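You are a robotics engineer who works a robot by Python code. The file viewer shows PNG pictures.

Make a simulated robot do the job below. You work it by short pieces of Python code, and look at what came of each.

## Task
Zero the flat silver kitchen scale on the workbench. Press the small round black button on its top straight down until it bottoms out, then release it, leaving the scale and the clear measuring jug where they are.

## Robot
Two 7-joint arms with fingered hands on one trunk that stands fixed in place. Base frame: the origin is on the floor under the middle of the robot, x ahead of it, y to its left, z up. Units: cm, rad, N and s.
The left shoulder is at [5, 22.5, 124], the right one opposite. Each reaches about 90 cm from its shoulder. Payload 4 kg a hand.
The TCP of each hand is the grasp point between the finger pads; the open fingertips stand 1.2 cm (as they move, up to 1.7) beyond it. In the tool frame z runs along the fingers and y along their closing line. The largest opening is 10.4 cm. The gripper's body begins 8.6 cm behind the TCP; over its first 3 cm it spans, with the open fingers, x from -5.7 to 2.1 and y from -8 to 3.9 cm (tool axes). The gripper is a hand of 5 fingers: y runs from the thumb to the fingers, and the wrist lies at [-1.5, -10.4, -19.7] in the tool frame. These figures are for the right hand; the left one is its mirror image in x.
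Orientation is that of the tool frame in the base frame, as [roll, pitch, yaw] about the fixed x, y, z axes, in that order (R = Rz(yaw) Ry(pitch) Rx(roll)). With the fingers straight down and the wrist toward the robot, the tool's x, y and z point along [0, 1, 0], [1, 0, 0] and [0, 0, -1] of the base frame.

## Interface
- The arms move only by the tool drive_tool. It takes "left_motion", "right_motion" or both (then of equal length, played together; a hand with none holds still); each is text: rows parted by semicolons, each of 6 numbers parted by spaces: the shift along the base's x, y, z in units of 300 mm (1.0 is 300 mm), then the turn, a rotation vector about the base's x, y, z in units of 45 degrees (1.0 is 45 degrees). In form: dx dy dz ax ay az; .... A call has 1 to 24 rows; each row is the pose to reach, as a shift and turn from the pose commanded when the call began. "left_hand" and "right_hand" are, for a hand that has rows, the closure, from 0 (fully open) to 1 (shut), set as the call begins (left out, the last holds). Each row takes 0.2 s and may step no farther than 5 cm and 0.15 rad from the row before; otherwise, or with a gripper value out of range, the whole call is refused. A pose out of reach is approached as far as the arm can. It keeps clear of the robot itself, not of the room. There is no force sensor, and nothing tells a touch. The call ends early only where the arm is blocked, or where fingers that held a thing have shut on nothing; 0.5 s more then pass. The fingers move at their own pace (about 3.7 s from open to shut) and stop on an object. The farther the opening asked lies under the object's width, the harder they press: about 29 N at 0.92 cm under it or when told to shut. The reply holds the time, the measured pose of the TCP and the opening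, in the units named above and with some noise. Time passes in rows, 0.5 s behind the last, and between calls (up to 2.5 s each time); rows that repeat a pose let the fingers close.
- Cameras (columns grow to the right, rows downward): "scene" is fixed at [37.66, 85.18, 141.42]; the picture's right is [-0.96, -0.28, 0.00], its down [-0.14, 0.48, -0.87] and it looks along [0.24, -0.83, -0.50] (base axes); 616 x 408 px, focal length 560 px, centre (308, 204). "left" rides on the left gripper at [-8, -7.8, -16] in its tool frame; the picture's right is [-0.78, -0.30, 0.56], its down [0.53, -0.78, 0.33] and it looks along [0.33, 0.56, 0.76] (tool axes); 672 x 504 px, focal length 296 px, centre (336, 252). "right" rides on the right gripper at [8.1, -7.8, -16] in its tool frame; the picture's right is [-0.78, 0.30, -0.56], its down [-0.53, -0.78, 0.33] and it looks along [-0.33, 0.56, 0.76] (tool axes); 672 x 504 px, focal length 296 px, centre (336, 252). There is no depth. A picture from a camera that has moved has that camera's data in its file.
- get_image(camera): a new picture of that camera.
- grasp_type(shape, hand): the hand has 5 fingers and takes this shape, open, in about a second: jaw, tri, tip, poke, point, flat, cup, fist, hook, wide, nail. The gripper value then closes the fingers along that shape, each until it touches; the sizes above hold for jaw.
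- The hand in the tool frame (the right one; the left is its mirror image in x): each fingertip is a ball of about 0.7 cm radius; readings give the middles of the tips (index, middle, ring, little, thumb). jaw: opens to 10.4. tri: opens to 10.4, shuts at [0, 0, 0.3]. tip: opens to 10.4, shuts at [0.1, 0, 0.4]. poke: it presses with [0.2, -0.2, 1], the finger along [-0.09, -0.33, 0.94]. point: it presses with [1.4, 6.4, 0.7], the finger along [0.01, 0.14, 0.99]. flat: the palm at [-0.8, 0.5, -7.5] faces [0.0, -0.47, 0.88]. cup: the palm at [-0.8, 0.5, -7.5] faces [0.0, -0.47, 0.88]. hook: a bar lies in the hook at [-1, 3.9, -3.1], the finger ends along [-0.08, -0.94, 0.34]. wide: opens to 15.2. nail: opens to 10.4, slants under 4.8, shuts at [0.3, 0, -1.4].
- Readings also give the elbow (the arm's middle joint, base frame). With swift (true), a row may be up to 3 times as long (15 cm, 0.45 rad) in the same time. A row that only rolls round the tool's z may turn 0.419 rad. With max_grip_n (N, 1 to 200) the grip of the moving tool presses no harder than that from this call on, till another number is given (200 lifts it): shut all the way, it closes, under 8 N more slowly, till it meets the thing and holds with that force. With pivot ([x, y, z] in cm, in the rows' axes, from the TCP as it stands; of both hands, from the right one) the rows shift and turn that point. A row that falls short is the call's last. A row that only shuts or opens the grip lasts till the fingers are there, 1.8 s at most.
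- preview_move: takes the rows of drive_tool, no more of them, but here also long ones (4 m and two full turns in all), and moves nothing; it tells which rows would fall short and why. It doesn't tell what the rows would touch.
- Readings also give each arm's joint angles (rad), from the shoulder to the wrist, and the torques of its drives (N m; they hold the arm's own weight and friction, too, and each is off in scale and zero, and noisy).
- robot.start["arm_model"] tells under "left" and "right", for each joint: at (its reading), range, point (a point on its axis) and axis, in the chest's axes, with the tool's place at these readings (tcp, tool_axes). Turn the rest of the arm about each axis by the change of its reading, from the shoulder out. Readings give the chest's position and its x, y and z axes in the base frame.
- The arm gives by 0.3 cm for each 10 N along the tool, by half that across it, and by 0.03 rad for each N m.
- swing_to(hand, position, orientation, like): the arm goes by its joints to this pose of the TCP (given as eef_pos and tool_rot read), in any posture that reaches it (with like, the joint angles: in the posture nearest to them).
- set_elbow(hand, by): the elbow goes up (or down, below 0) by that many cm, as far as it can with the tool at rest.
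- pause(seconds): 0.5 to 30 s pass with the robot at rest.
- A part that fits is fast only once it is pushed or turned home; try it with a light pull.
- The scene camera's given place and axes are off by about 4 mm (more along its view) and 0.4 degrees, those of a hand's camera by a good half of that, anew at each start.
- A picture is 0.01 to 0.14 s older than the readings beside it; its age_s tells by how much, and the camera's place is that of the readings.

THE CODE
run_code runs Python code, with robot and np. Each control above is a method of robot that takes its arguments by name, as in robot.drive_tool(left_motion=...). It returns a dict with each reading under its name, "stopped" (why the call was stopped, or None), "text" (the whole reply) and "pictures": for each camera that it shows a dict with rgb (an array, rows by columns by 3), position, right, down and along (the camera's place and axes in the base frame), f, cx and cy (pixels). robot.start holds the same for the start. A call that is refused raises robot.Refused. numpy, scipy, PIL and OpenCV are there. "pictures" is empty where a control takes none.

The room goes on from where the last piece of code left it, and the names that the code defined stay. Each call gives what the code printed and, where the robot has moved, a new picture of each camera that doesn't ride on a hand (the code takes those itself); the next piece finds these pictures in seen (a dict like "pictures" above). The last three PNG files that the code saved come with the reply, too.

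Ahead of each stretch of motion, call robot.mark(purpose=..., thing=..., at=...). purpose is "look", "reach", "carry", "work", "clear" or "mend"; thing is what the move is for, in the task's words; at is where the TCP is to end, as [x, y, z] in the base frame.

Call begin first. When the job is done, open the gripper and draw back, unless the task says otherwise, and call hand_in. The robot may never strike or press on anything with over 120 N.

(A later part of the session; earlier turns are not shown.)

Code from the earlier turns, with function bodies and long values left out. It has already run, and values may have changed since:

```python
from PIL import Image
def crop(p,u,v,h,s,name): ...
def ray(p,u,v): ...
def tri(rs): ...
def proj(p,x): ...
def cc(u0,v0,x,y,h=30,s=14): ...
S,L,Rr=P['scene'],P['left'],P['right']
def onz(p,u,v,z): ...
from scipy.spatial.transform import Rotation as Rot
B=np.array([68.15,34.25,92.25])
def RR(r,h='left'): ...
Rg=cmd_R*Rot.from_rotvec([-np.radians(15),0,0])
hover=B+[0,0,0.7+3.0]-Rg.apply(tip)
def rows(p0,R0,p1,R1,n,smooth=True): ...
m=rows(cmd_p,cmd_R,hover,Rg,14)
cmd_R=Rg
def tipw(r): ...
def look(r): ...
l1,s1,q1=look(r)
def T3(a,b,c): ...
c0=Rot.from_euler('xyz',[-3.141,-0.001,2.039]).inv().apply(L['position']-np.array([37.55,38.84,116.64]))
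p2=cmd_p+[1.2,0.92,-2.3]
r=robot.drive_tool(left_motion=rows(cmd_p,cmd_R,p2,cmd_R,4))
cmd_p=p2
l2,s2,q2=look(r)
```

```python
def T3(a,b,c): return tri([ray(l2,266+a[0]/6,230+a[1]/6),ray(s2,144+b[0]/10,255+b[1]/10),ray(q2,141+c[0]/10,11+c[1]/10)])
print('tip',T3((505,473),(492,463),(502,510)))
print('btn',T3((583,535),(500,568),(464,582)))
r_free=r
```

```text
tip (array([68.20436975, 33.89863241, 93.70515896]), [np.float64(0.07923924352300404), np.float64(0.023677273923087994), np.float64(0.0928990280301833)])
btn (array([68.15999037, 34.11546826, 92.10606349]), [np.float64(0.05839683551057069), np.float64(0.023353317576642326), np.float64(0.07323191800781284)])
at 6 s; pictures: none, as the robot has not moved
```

```python
ds=[(-0.05,0.07,-0.35),(-0.08,0.1,-0.7),(-0.08,0.1,-0.95),(-0.08,0.1,-1.15),(-0.08,0.1,-1.35),(-0.08,0.1,-1.5)]
p3=cmd_p+ds[-1]
robot.mark(purpose='work',thing='small round black button of the kitchen scale',at=p3.round(2).tolist())
r=robot.drive_tool(left_motion='; '.join('%.5f %.5f %.5f 0 0 0'%tuple(np.array(d)/30) for d in ds));cmd_p=p3;print(r['text'])
print('cmd',cmd_p,'tip',tipw(r))
l3,s3,q3=look(r)
```

```text
clock: 7.7
left_eef_pos: [68.34, 34.48, 92.61]
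left_tool_rot: [2.878, 0.001, 2.036]
left_finger_gap: 0.01
left_shape: poke
left_fingertips: [[-0.26, -0.02, 0.27], [0.94, -0.36, -4.69], [2.49, -0.73, -5.47], [3.76, -0.87, -6.18], [-0.58, -0.39, -4.01]]
left_joint angles: [0.74, 0.696, -0.728, 1.539, 0.182, -1.241, 1.051]
left_joint torques: [12.51, 5.06, 4.25, 3.78, -0.33, 0.26, 0.01]
left_elbow: [24.83, 43.91, 104.58]
right_eef_pos: [53.36, 0.11, 110.21]
right_tool_rot: [3.141, 0.0, 2.037]
right_finger_gap: 10.4
right_shape: jaw
right_fingertips: [[0.61, 5.85, 0.33], [-1.22, 5.93, 0.36], [-2.77, 5.91, 0.01], [-4.27, 5.69, -1.93], [0.05, -5.94, 0.18]]
right_joint angles: [1.347, 0.438, -1.129, 1.88, 0.976, -1.529, 0.822]
right_joint torques: [16.75, 0.38, 6.47, 1.28, -0.48, 0.45, 0.05]
right_elbow: [36.8, -35.69, 117.63]
left joints allow a turn about the tool's z of: [2.443, -2.094]
chest position: [0.03, -0.02, 124.02]
chest axes: [[1.0, 0.0, 0.0001], [0.0, 1.0, 0.0], [-0.0001, 0.0, 1.0]]
cmd [68.19230301 34.66857381 92.5034908 ] tip [68.50237203 34.2702892  92.34437488]
a.png origin 257 220 scale 6 B [565. 540.] tip [565. 506.]
b.png origin 144 255 scale 10 B [496. 568.] tip [470. 558.]
c.png origin 142 11 scale 10 B [456. 569.] tip [480. 561.]
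at 8 s; pictures: scene, a.png, b.png, c.png
```

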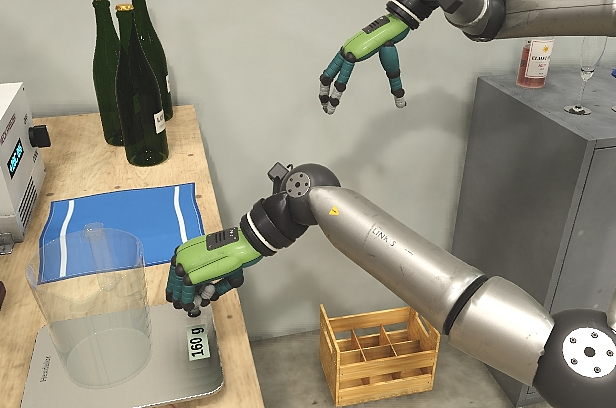

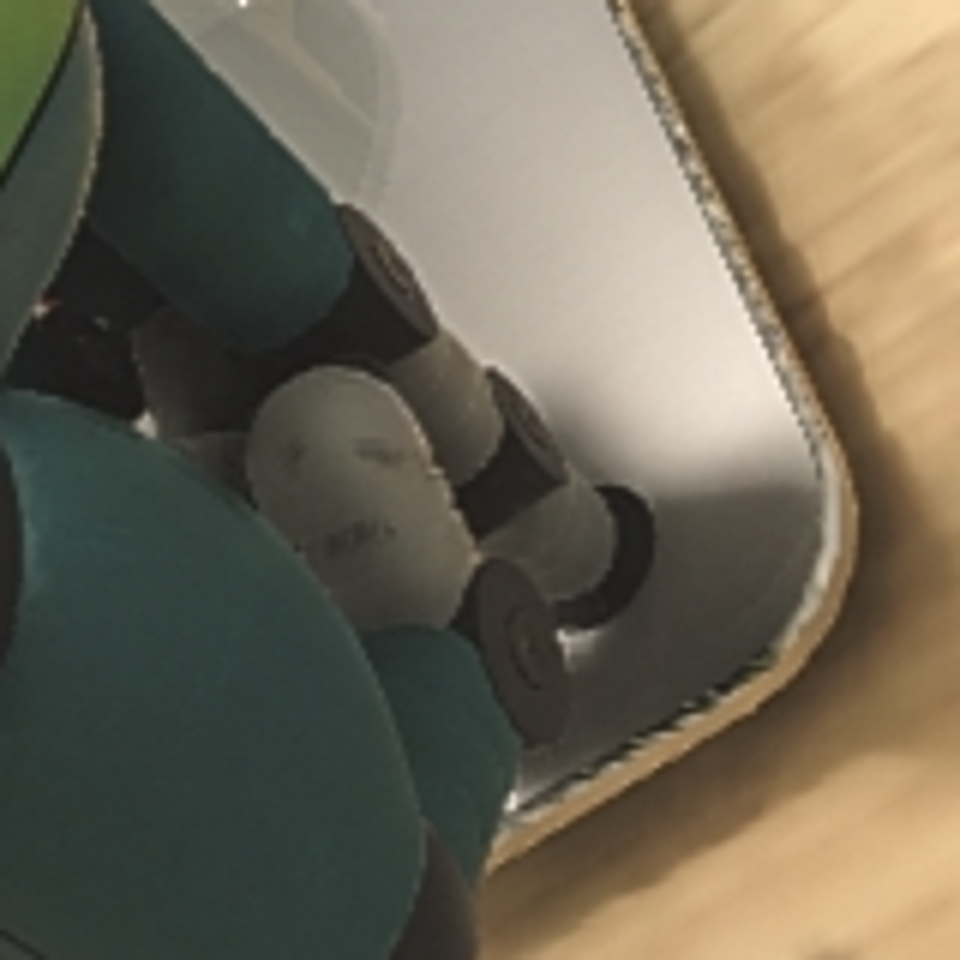

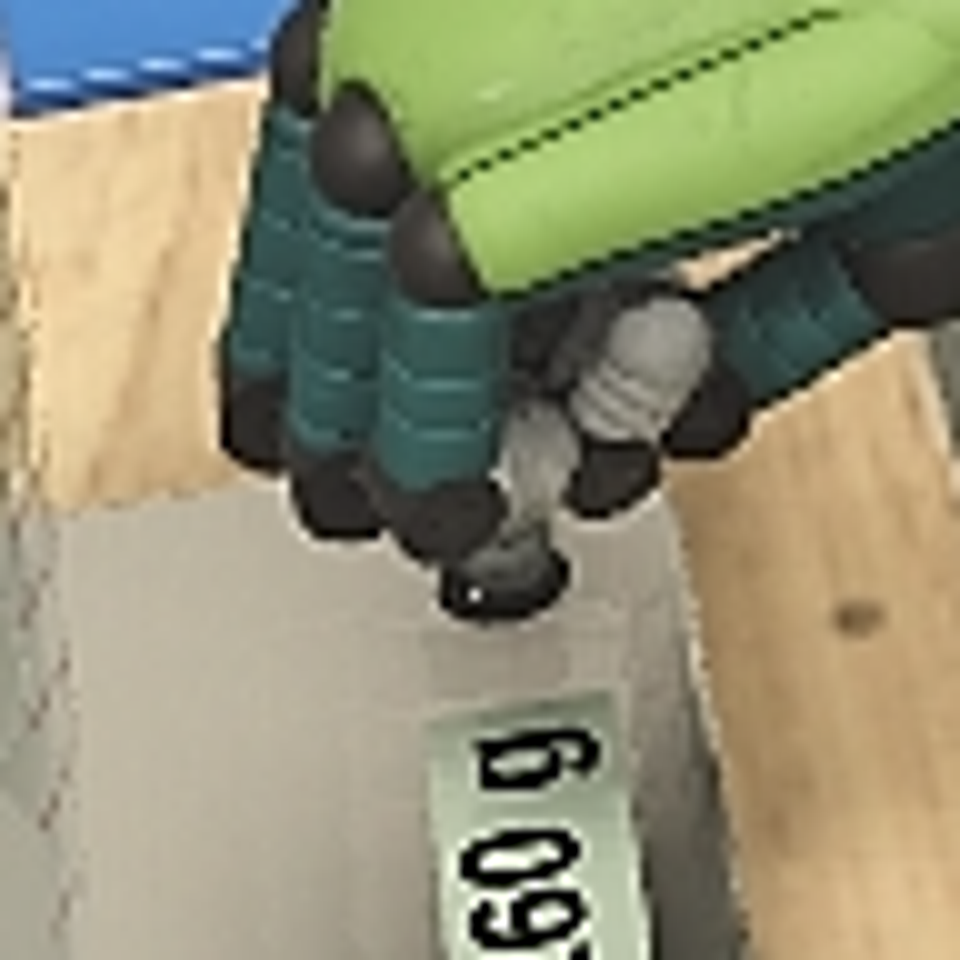

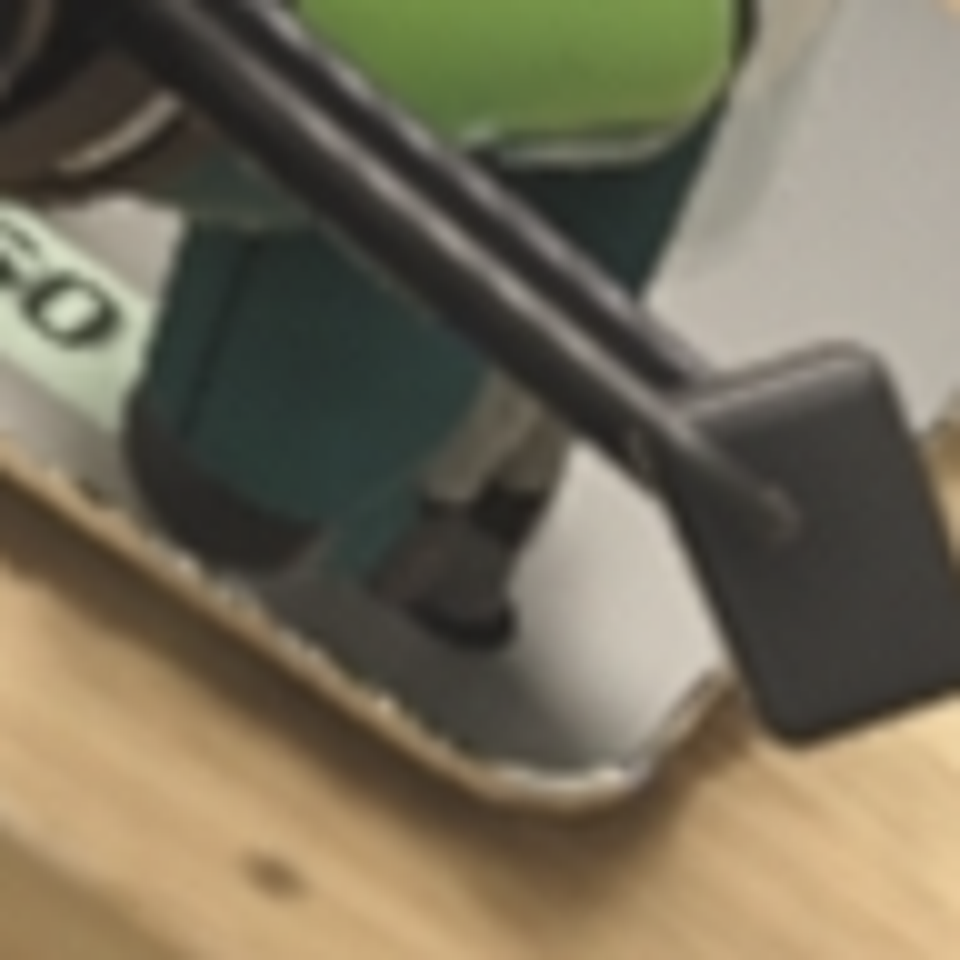

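```python
p4=cmd_p+[0,0,-0.3]
robot.mark(purpose='work',thing='small round black button of the kitchen scale',at=p4.round(2).tolist())
r=robot.drive_tool(left_motion=rows(cmd_p,cmd_R,p4,cmd_R,2,False));cmd_p=p4;print(r['text'])
print('cmd',cmd_p,'tip',tipw(r))
l4,s4,q4=look(r)
```

```text
clock: 8.6
left_eef_pos: [68.3, 34.46, 92.62]
left_tool_rot: [2.873, 0.004, 2.036]
left_finger_gap: 0.01
left_shape: poke
left_fingertips: [[-0.26, -0.02, 0.27], [0.94, -0.36, -4.69], [2.49, -0.73, -5.47], [3.76, -0.87, -6.18], [-0.58, -0.39, -4.01]]
left_joint angles: [0.737, 0.698, -0.724, 1.541, 0.178, -1.236, 1.054]
left_joint torques: [9.89, 4.82, 2.87, 2.29, 0.04, -0.34, -0.11]
left_elbow: [24.94, 44.31, 104.62]
right_eef_pos: [53.34, 0.09, 110.22]
right_tool_rot: [3.141, 0.0, 2.037]
right_finger_gap: 10.4
right_shape: jaw
right_fingertips: [[0.61, 5.85, 0.33], [-1.22, 5.93, 0.36], [-2.77, 5.91, 0.01], [-4.27, 5.69, -1.93], [0.05, -5.94, 0.18]]
right_joint angles: [1.347, 0.438, -1.129, 1.88, 0.976, -1.529, 0.822]
right_joint torques: [17.32, -0.44, 6.7, 1.1, -0.59, 0.54, 0.01]
right_elbow: [36.8, -35.69, 117.63]
left joints allow a turn about the tool's z of: [2.443, -2.094]
chest position: [0.01, -0.04, 124.02]
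chest axes: [[1.0, 0.0, 0.0004], [0.0, 1.0, 0.0002], [-0.0004, -0.0002, 1.0]]
cmd [68.19230301 34.66857381 92.2034908 ] tip [68.4639161  34.25017508 92.35541539]
a.png origin 256 222 scale 6 B [566. 536.] tip [566. 506.]
b.png origin 144 255 scale 10 B [496. 568.] tip [473. 557.]
c.png origin 142 11 scale 10 B [457. 569.] tip [479. 562.]
at 9 s; pictures: scene, a.png, b.png, c.png
```

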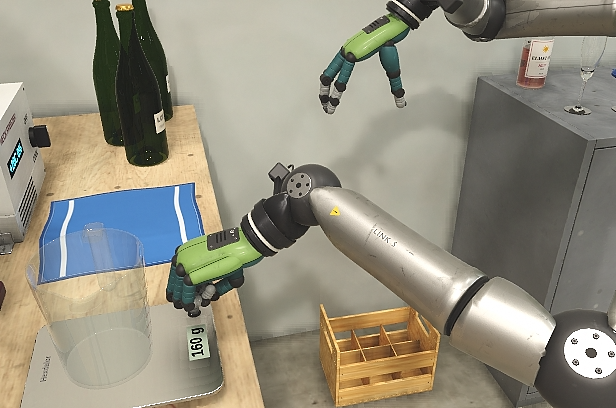

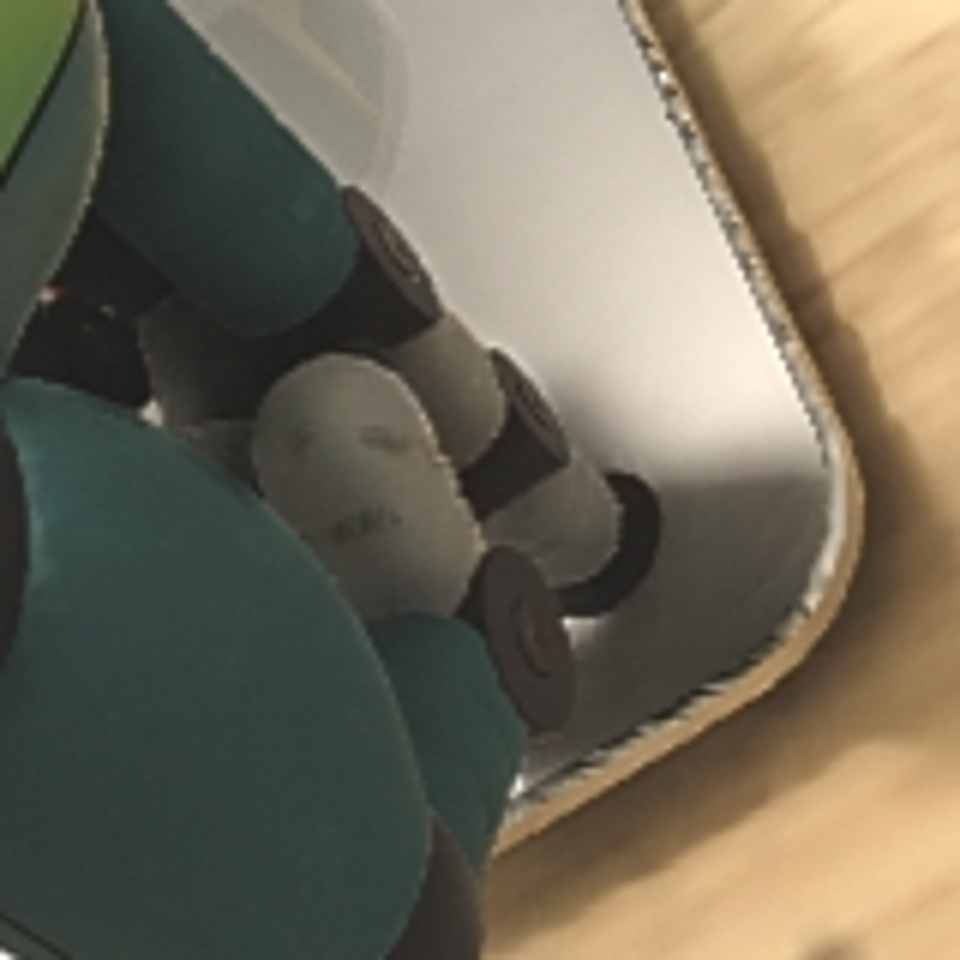

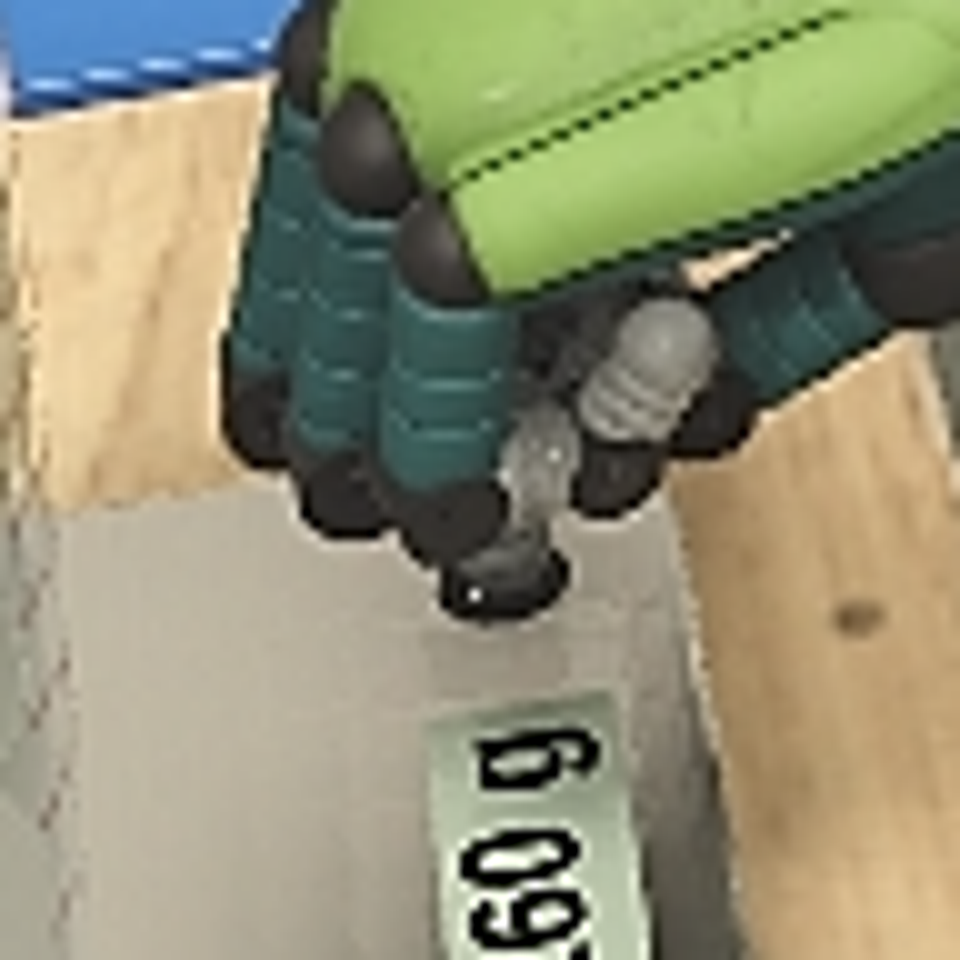

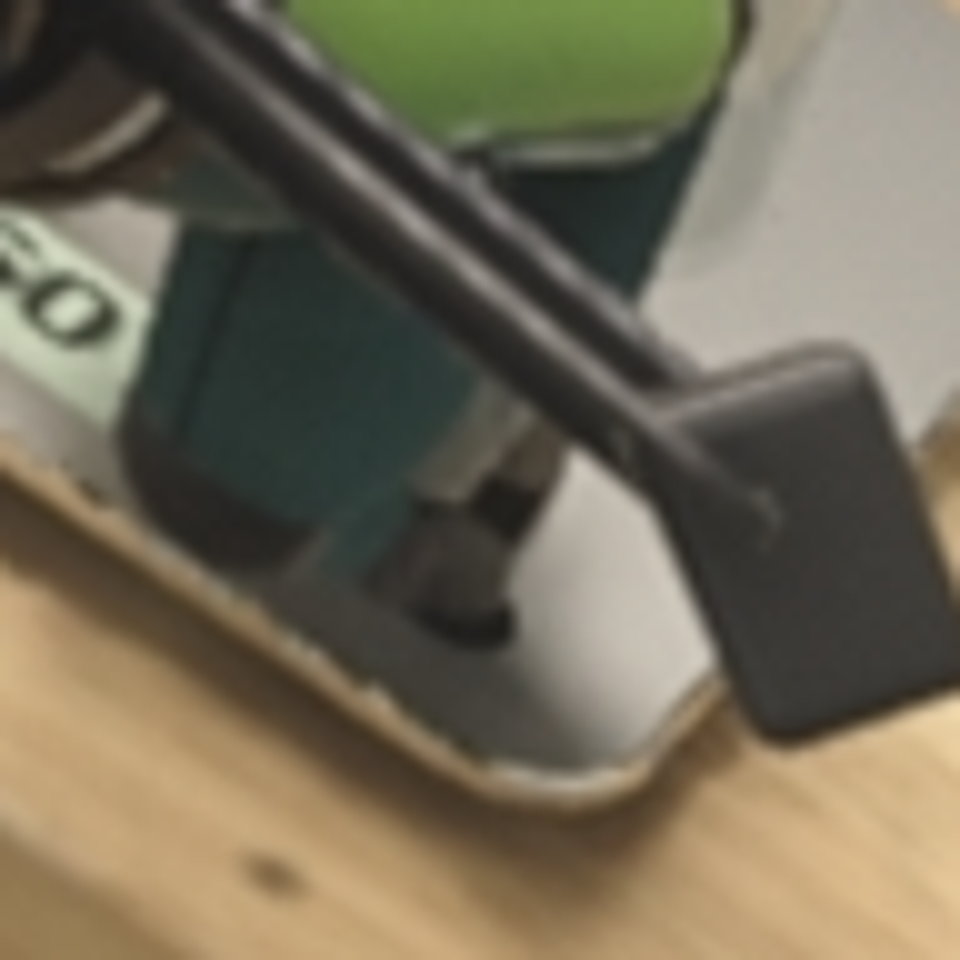

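```python
p5=cmd_p+[0,0,5.0]
robot.mark(purpose='clear',thing='small round black button of the kitchen scale',at=p5.round(2).tolist())
r=robot.drive_tool(left_motion=rows(cmd_p,cmd_R,p5,cmd_R,5));cmd_p=p5;print(r['text'])
l5,s5,q5=look(r)
```

```text
clock: 9.9
left_eef_pos: [68.16, 34.59, 97.23]
left_tool_rot: [2.879, -0.001, 2.038]
left_finger_gap: 0.01
left_shape: poke
left_fingertips: [[-0.26, -0.02, 0.27], [0.94, -0.36, -4.69], [2.49, -0.73, -5.47], [3.76, -0.87, -6.18], [-0.58, -0.39, -4.01]]
left_joint angles: [0.792, 0.71, -0.695, 1.595, 0.234, -1.332, 0.998]
left_joint torques: [15.26, 5.74, 5.71, 4.46, -0.84, 0.43, 0.01]
left_elbow: [25.67, 44.21, 105.81]
right_eef_pos: [53.38, 0.12, 110.2]
right_tool_rot: [3.141, 0.0, 2.037]
right_finger_gap: 10.4
right_shape: jaw
right_fingertips: [[0.61, 5.85, 0.33], [-1.22, 5.93, 0.36], [-2.77, 5.91, 0.01], [-4.27, 5.69, -1.93], [0.05, -5.94, 0.18]]
right_joint angles: [1.347, 0.438, -1.129, 1.88, 0.976, -1.529, 0.822]
right_joint torques: [17.23, 0.07, 6.66, 0.69, -0.56, 0.6, 0.09]
right_elbow: [36.8, -35.69, 117.63]
left joints allow a turn about the tool's z of: [2.618, -2.269]
chest position: [0.05, -0.01, 124.02]
chest axes: [[1.0, 0.0, 0.0], [0.0, 1.0, 0.0], [0.0, 0.0, 1.0]]
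a.png origin 295 244 scale 6 B [547. 527.] tip [316. 356.]
b.png origin 144 255 scale 10 B [496. 568.] tip [442. 287.]
c.png origin 142 11 scale 10 B [456. 568.] tip [528. 257.]
at 10 s; pictures: scene, a.png, b.png, c.png
```

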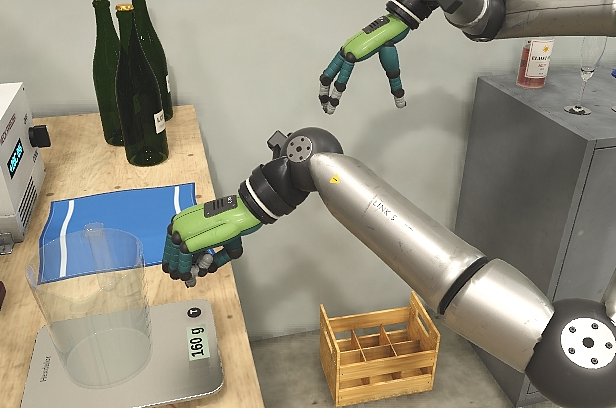

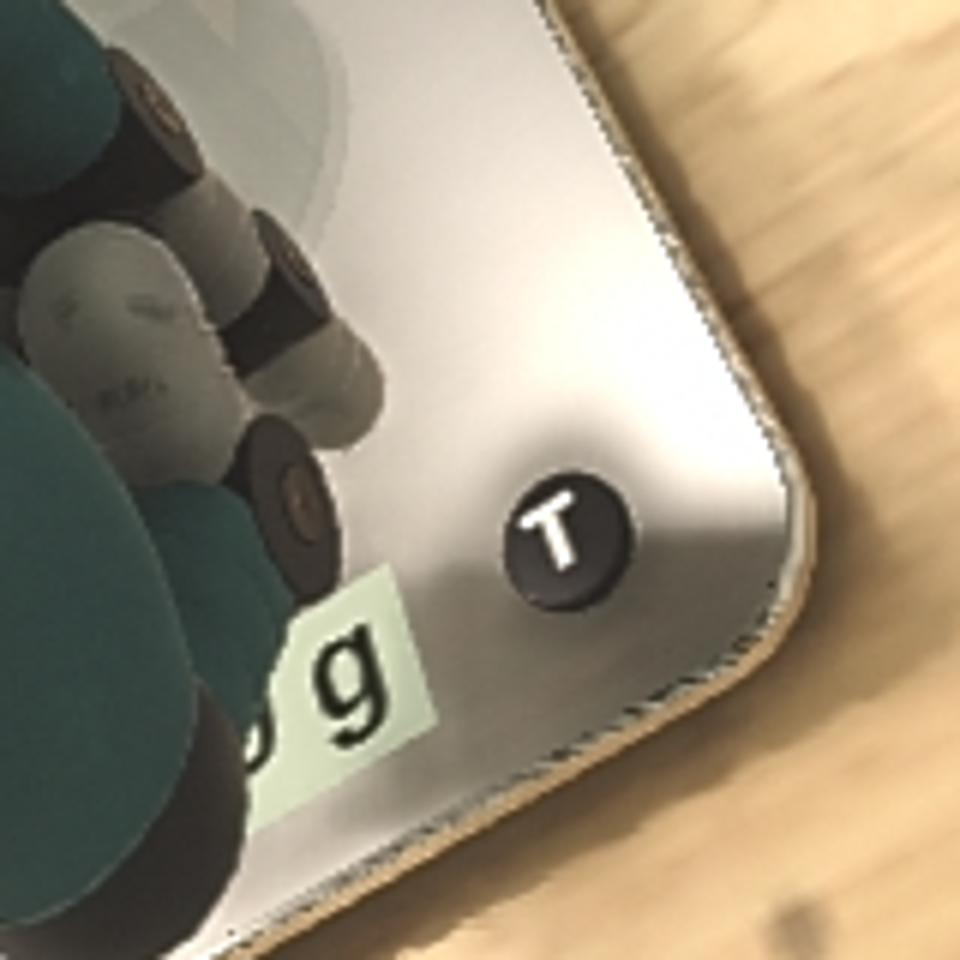

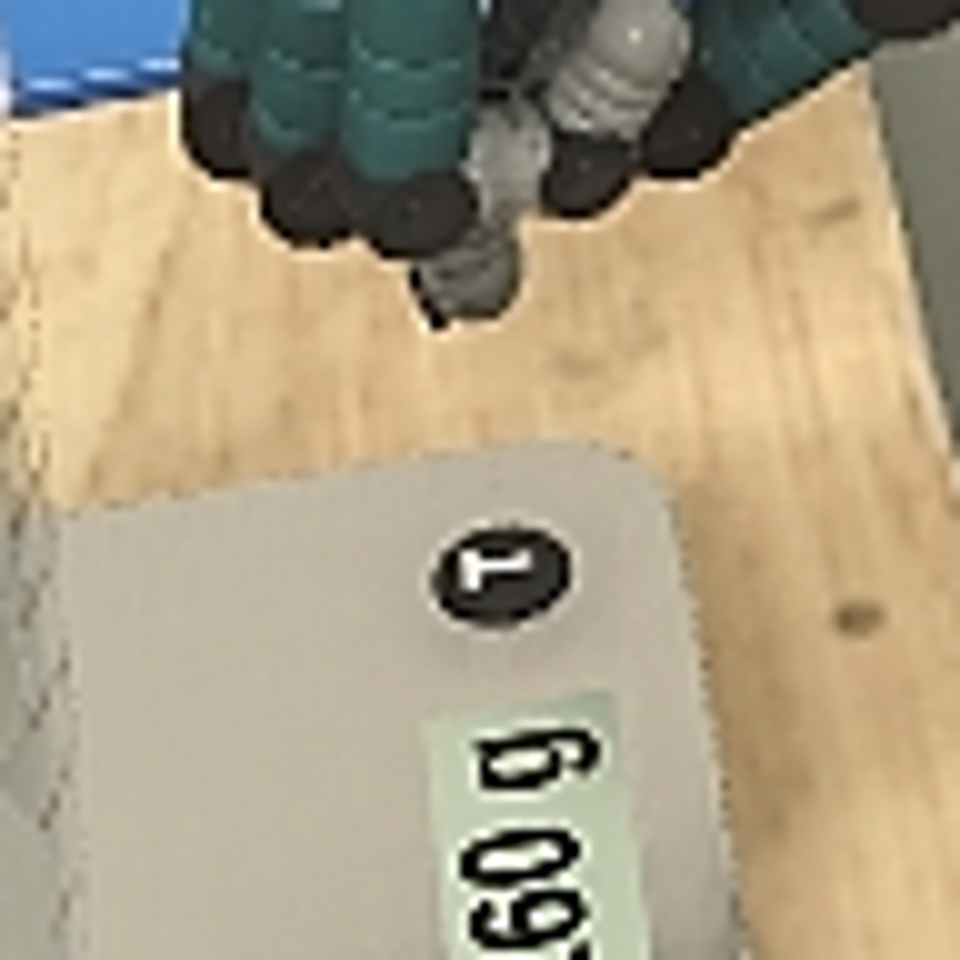

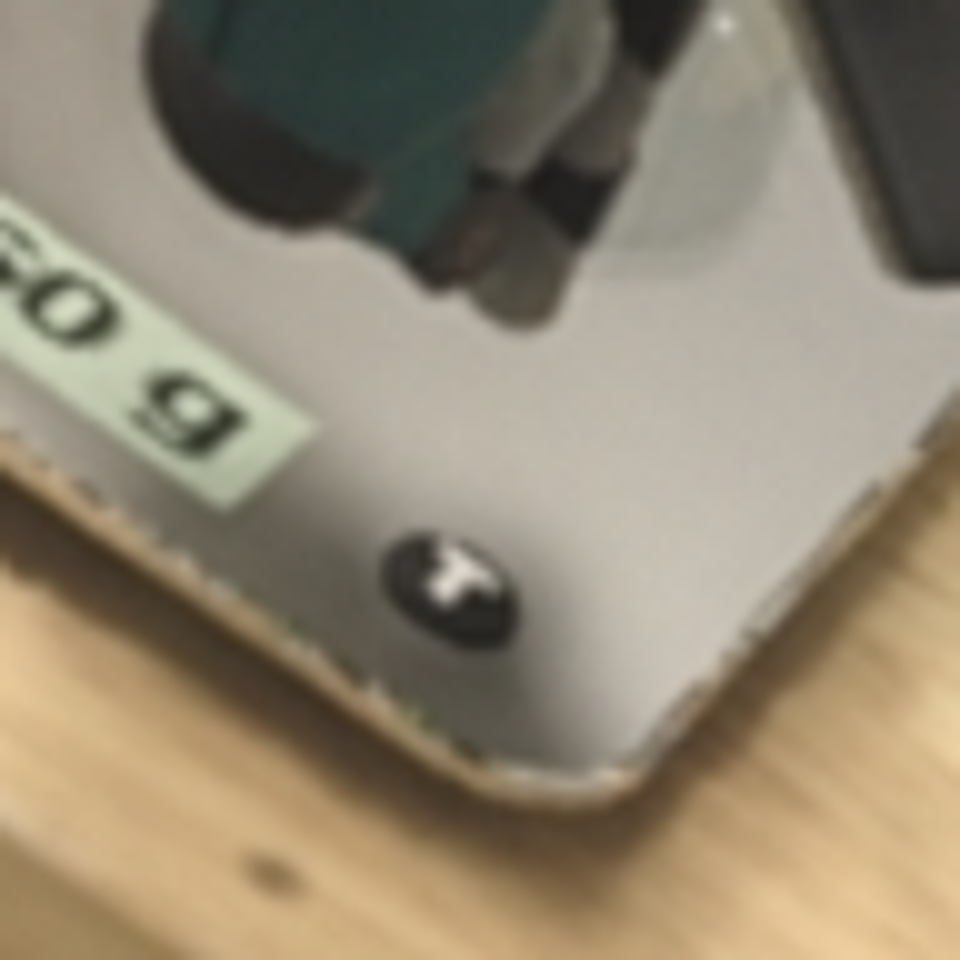

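```python
s6=robot.get_image(camera='scene')['pictures']['scene']
ims=[Image.fromarray(s['rgb']).crop((178,296,212,366)).resize((34*12,70*12),Image.BICUBIC) for s in (s2,s4,s6)]
W=Image.new('RGB',(34*36,840));[W.paste(im,(i*408,0)) for i,im in enumerate(ims)];W.save('a.png')
import cv2
def ortho(p,z,half=2.5,n=500):
    g=np.linspace(-half,half,n);X=68.17-g[:,None]+0*g[None,:];Y=34.12-g[None,:]+0*g[:,None]
    D=np.stack([X,Y,np.full_like(X,z)],-1)-p['position'];zz=D@p['along']
    return cv2.remap(p['rgb'],(p['cx']+p['f']*(D@p['right'])/zz-.5).astype('f4'),(p['cy']+p['f']*(D@p['down'])/zz-.5).astype('f4'),cv2.INTER_CUBIC)
o=np.hstack([ortho(p,91.8,4) for p in (l2,l4,l5)])
Image.fromarray((255*(o/255.)**0.65).astype('u1')).save('b.png')
```

```text
at 10 s; pictures: a.png, b.png
```

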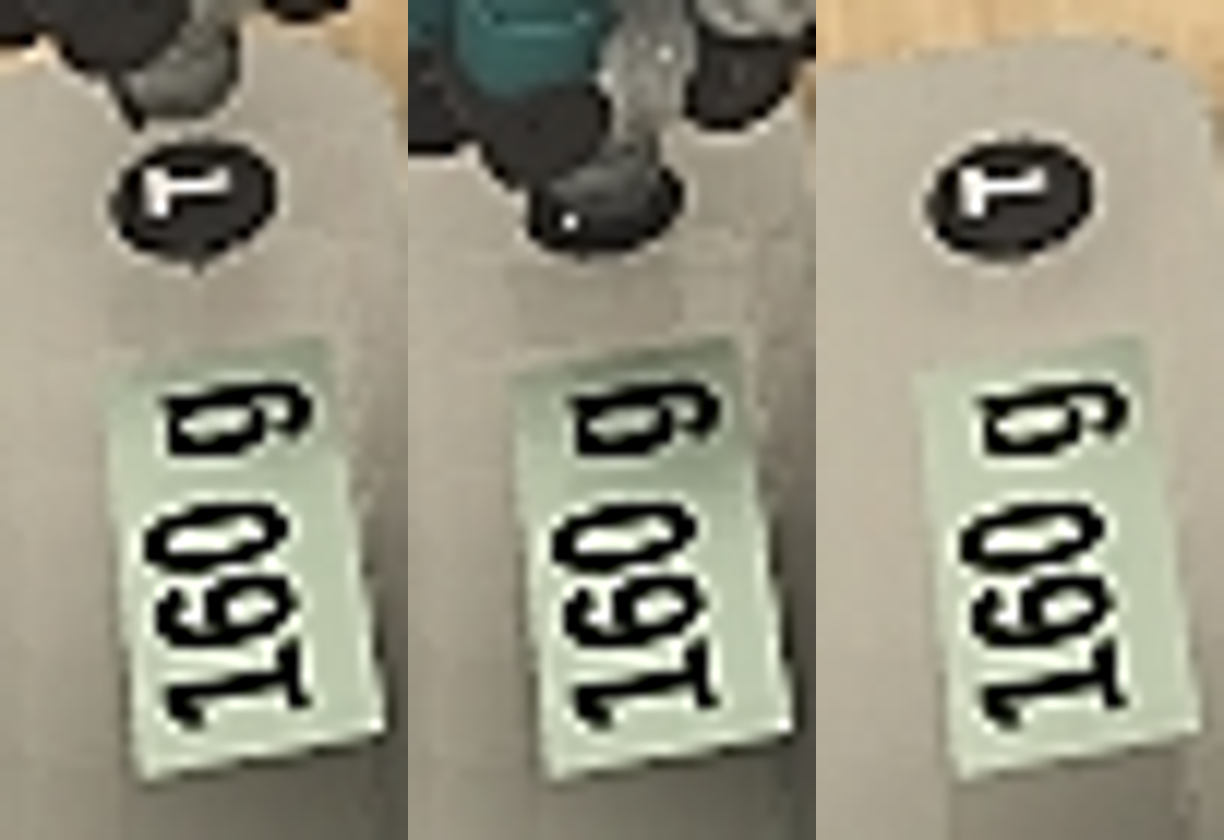

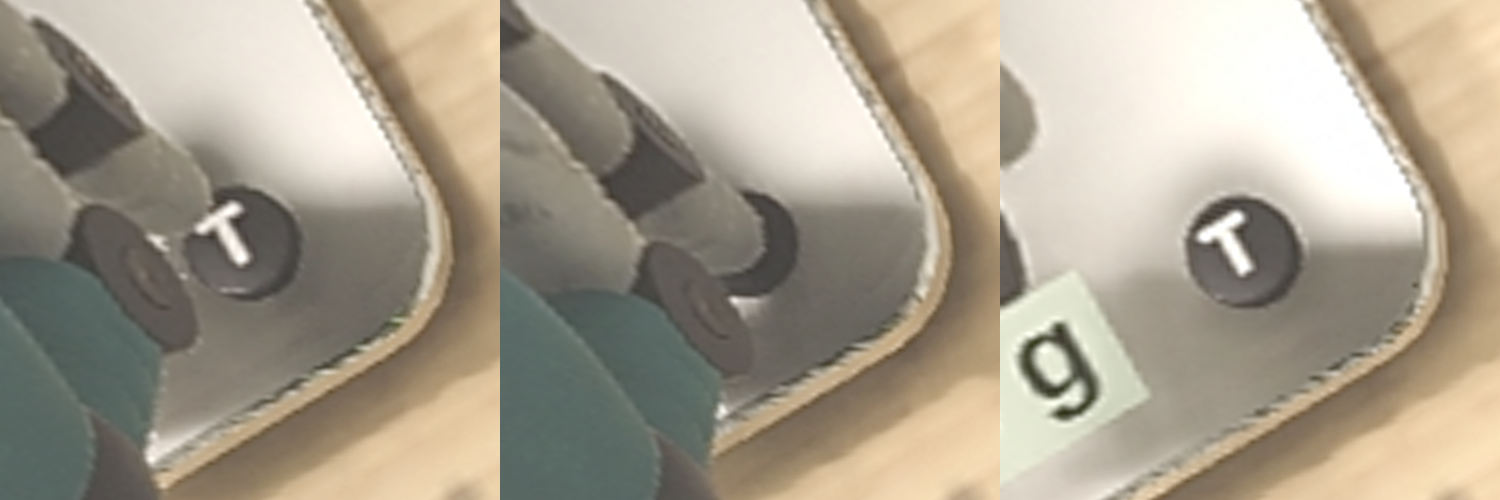

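```python
def g(o,e=0.55): return (255*(o/255.)**e).astype('u1')
o=np.vstack([np.hstack([g(ortho(p,91.8,1.6,380)) for p in row]) for row in ((l2,l3,l4,l5),(s2,s3,s4,s5),(q2,q3,q4,q5))])
Image.fromarray(o).save('b.png')
np.set_printoptions(linewidth=200)
for n,s in (('free',s1),('4N',s3),('8N',s4),('free',s5)):
    print(n);print(s['rgb'][311:320,185:204].mean(2).astype(int))
crop(l5,int(295+568/6),int(244+540/6),18,26,'a.png')
```

```text
free
[[172 180 187  22  16 233 255 255 255 255 255 223  76  47  53  19 188 173 168]
 [172 188  89  38  22 199 255  75  41  12  18  25  42  52  53   9 175 171 167]
 [172 193  72  41  34 186 255  16  46  52  55  55  55  54  48  12 199 169 167]
 [171 185 127  32  51  32  30  45  55  55  52  52  59  51   2 144 181 167 166]
 [171 174 212   0  29  61  62  64  64  69  70  55  33   1 145 185 168 166 167]
 [172 172 180 184  33   2  22  35  44  50  12   0 107 135 184 166 167 166 166]
 [172 172 170 181 197 178 111  76  77  93 110 180 185 170 162 163 166 168 169]
 [173 171 168 165 163 165 179 187 190 151 177 166 163 162 161 163 167 168 172]
 [173 173 167 166 167 163 170 171 169 170 163 163 164 164 163 165 169 170 174]]
4N
[[174  76  96  52  49  73  96  92  88  86  85  66  68  66  29   8 165 140 142]
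 [168 171 178  24  34  49  72  68  49  57  66  61  74  40  35   8 167 140 142]
 [155 159 163  20  35  16  51  61  64  63  65  65  48  30  29  42 156 137 138]
 [157 159 126  16  50  18 227  32  41  42  33  29  36  29  11 137 141 133 135]
 [158 154 187   3  27  31  31  25  30  31  32  29  18  10 104 133 150 150 153]
 [154 161 171 167  51   9  18  20  21  16  17  14  88 160 147 148 146 146 147]
 [166 159 159 156 169 143 112  71 104 103 109 152 139 130 128 142 150 152 156]
 [158 144 142 143 140 140 142 143 139 135 128 126 129 128 130 137 145 143 146]
 [159 145 145 147 142 137 137 136 132 133 128 131 137 133 136 146 152 151 154]]
8N
[[175  50  75  39  50  93  92  94  89  84  81  62  60  63  30  11 165 142 144]
 [168 176 183  21  37  53  74  64  49  55  65  60  65  27  37   9 169 141 143]
 [156 159 165  22  38  16  53  59  60  64  63  58  47  30  31  43 158 138 140]
 [156 161 126  18  37  18 241  34  45  41  34  29  36  29  11 136 142 135 136]
 [158 155 187   3  28  31  33  24  31  32  33  29  20   9 104 134 151 152 154]
 [153 162 171 160  49  10  21  22  21  17  16  13  88 165 145 149 153 146 149]
 [166 159 159 160 171 139 116  67 101 108 111 153 142 127 130 142 154 153 157]
 [158 146 142 143 139 140 146 149 144 133 130 127 129 127 130 138 144 147 147]
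 [160 146 146 146 142 136 138 136 133 135 130 133 137 135 134 146 151 153 156]]
free
[[171 180 187  19  18 203 252 255 255 255 255 211  70  47  51  18 186 172 168]
 [173 187  88  33  23 172 252  62  34  13  19  27  42  51  52   7 176 171 167]
 [172 193  70  38  34 158 255  15  43  52  51  51  54  52  45  10 203 170 166]
 [172 185 126  27  47  30  28  43  52  54  52  51  53  47   1 141 181 167 168]
 [171 174 211   0  24  54  55  55  56  56  56  49  29   2 145 185 167 166 166]
 [172 171 178 183  32   1  19  34  40  47  12   1 103 136 184 165 165 166 165]
 [172 170 169 179 198 174 112  76  77  89  99 189 179 169 162 163 166 168 169]
 [172 169 165 166 162 165 178 185 188 162 177 165 165 164 161 163 165 169 172]
 [173 172 167 167 165 161 171 168 168 170 164 163 167 164 162 167 169 172 171]]
at 10 s; pictures: b.png, a.png
```

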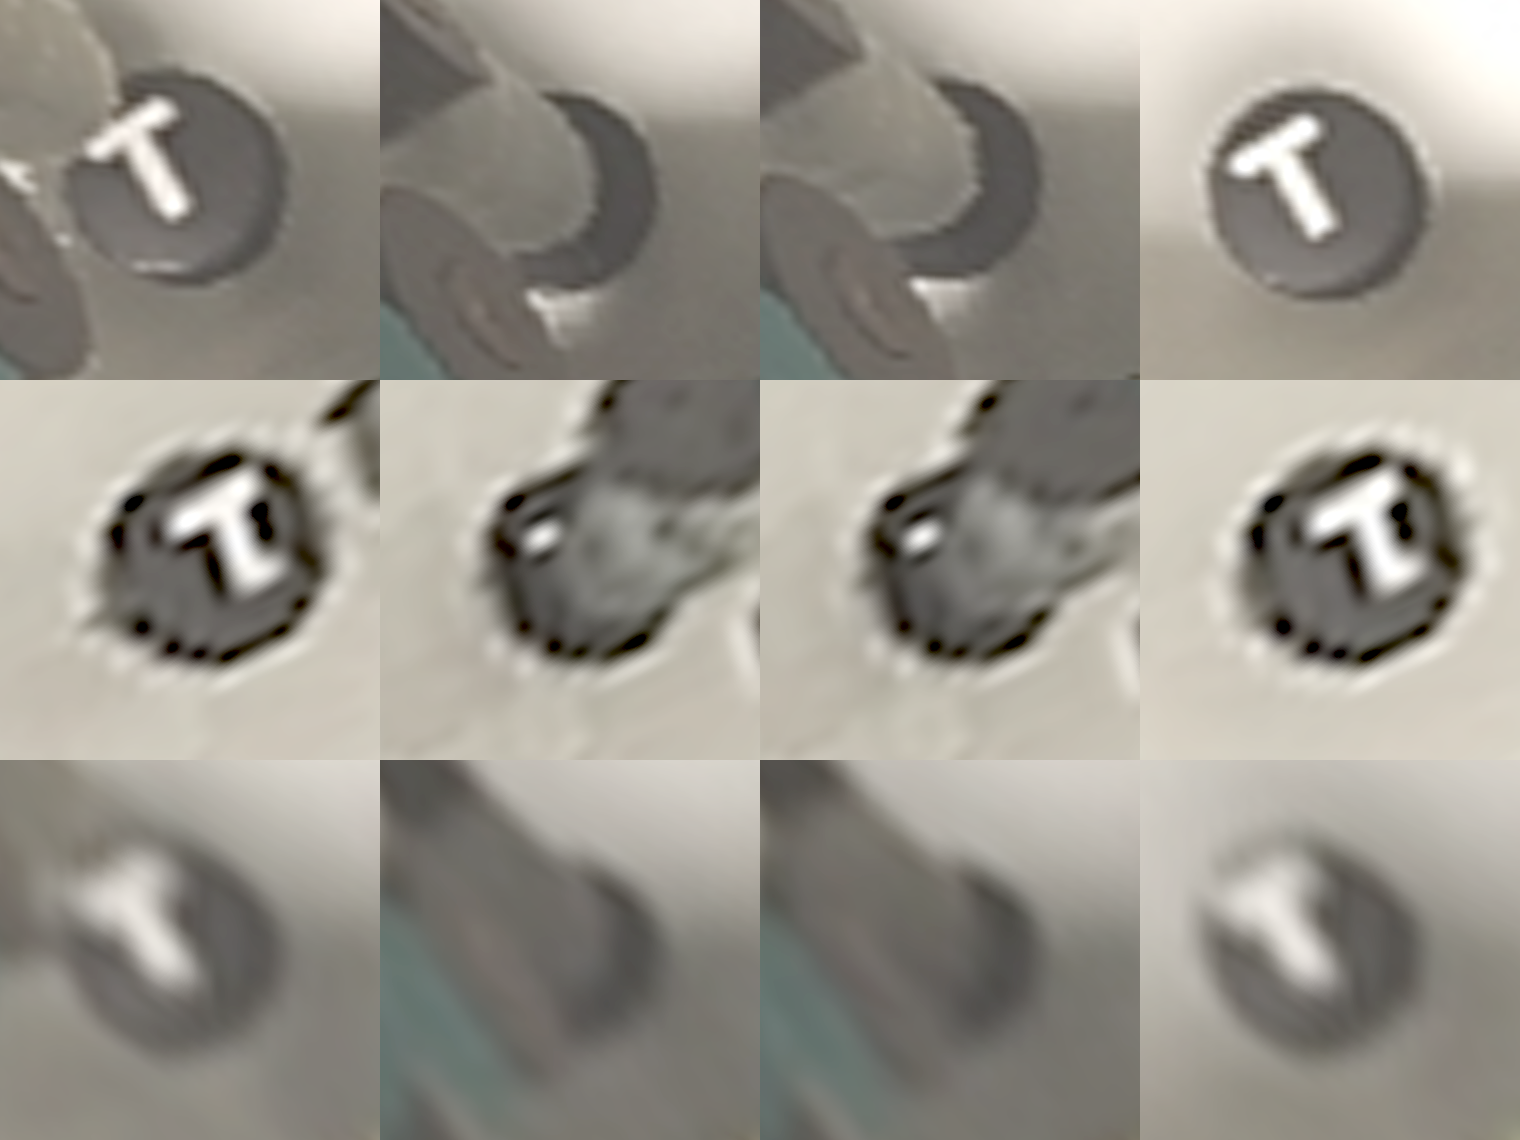

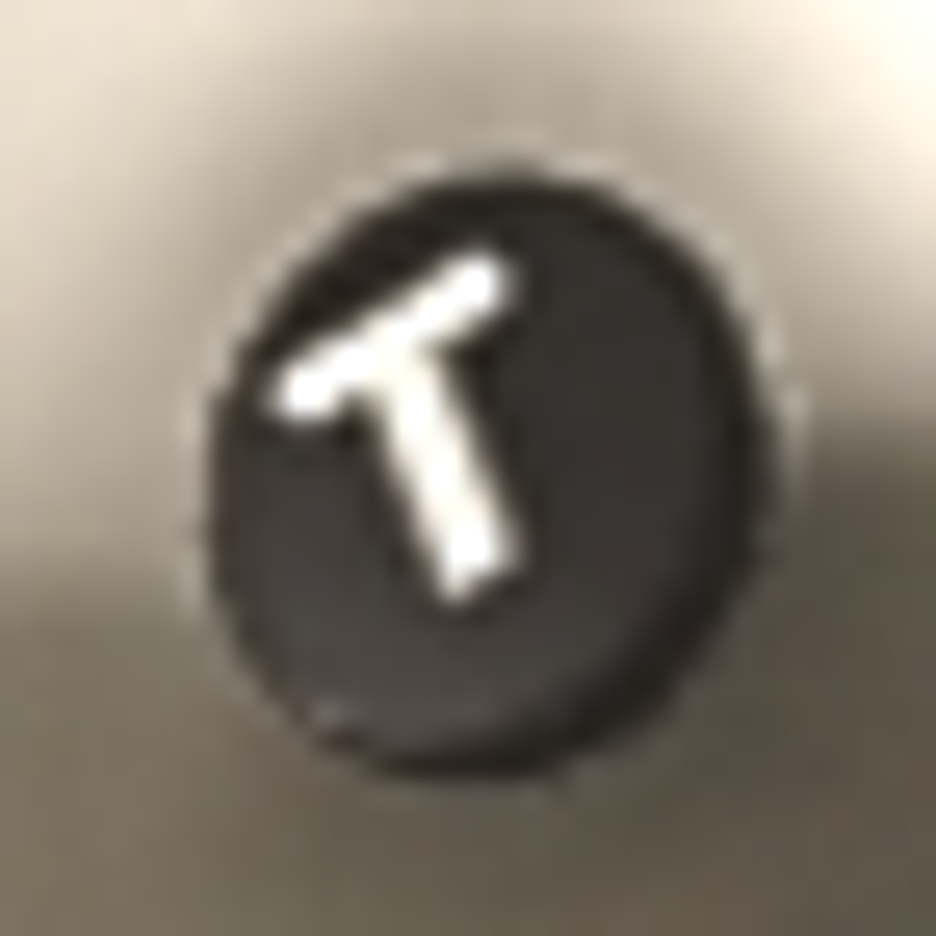

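```python
p6=np.array([53.,34.,108.])
robot.mark(purpose='clear',thing='kitchen scale',at=p6.tolist())
r=robot.drive_tool(left_motion=rows(cmd_p,cmd_R,p6,cmd_R,9),left_hand=0);cmd_p=p6;print(r['text'])
s7=robot.get_image(camera='scene')['pictures']['scene'];l7=robot.get_image(camera='left')['pictures']['left']
Image.fromarray(np.hstack([S['rgb'][200:,:260],s7['rgb'][200:,:260]])).resize((1560,624),Image.LANCZOS).save('a.png')
Image.fromarray(l7['rgb']).save('b.png')
```

```text
clock: 12.1
left_eef_pos: [52.95, 33.93, 107.94]
left_tool_rot: [2.879, -0.001, 2.038]
left_finger_gap: 0.01
left_shape: poke
left_fingertips: [[-0.26, -0.02, 0.27], [0.94, -0.36, -4.69], [2.49, -0.73, -5.47], [3.76, -0.87, -6.18], [-0.58, -0.39, -4.01]]
left_joint angles: [0.717, 0.993, -0.534, 2.21, 0.459, -1.728, 1.107]
left_joint torques: [11.18, 6.53, 5.52, 2.13, -0.85, 0.31, 0.0]
left_elbow: [19.0, 50.95, 110.27]
right_eef_pos: [53.38, 0.11, 110.2]
right_tool_rot: [3.141, 0.0, 2.037]
right_finger_gap: 10.4
right_shape: jaw
right_fingertips: [[0.61, 5.85, 0.33], [-1.22, 5.93, 0.36], [-2.77, 5.91, 0.01], [-4.27, 5.69, -1.93], [0.05, -5.94, 0.18]]
right_joint angles: [1.347, 0.438, -1.129, 1.88, 0.976, -1.529, 0.822]
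right_joint torques: [18.06, -1.0, 7.11, 1.07, -0.52, 0.48, -0.01]
right_elbow: [36.8, -35.69, 117.63]
left joints allow a turn about the tool's z of: [4.189, -0.349]
chest position: [0.05, -0.01, 124.02]
chest axes: [[1.0, 0.0, 0.0], [0.0, 1.0, 0.0], [0.0, 0.0, 1.0]]
at 12 s; pictures: scene, a.png, b.png
```

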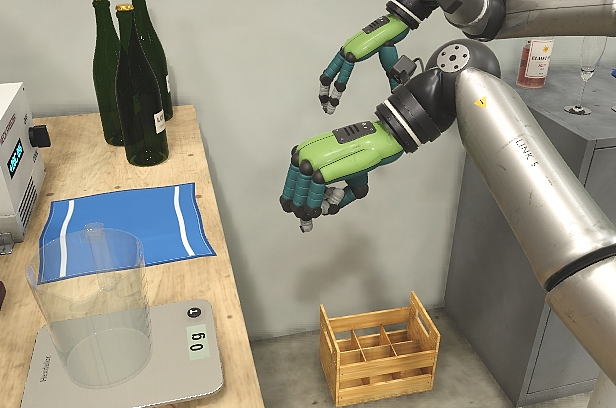

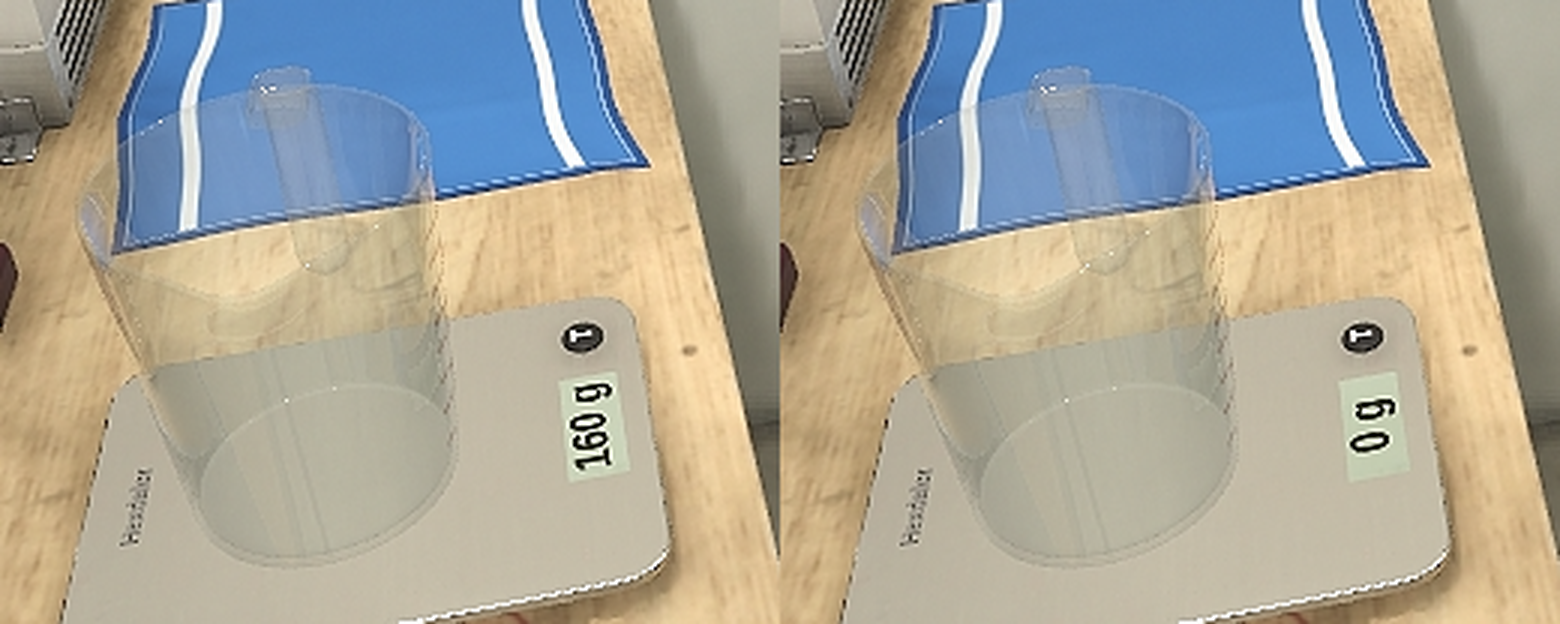

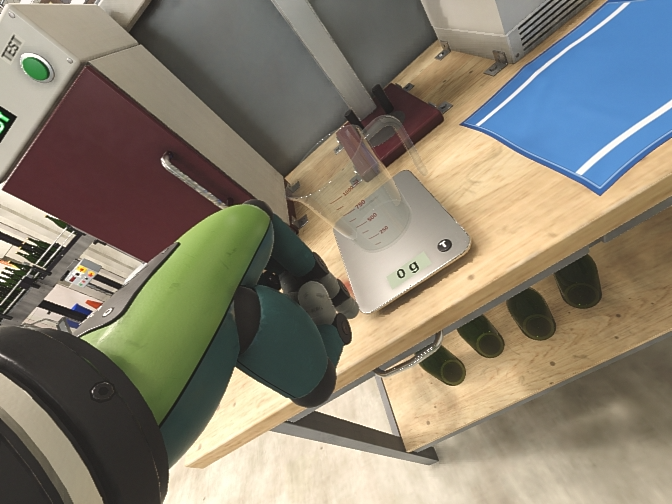

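Request:
hand_in()

```text
Handed in.
```

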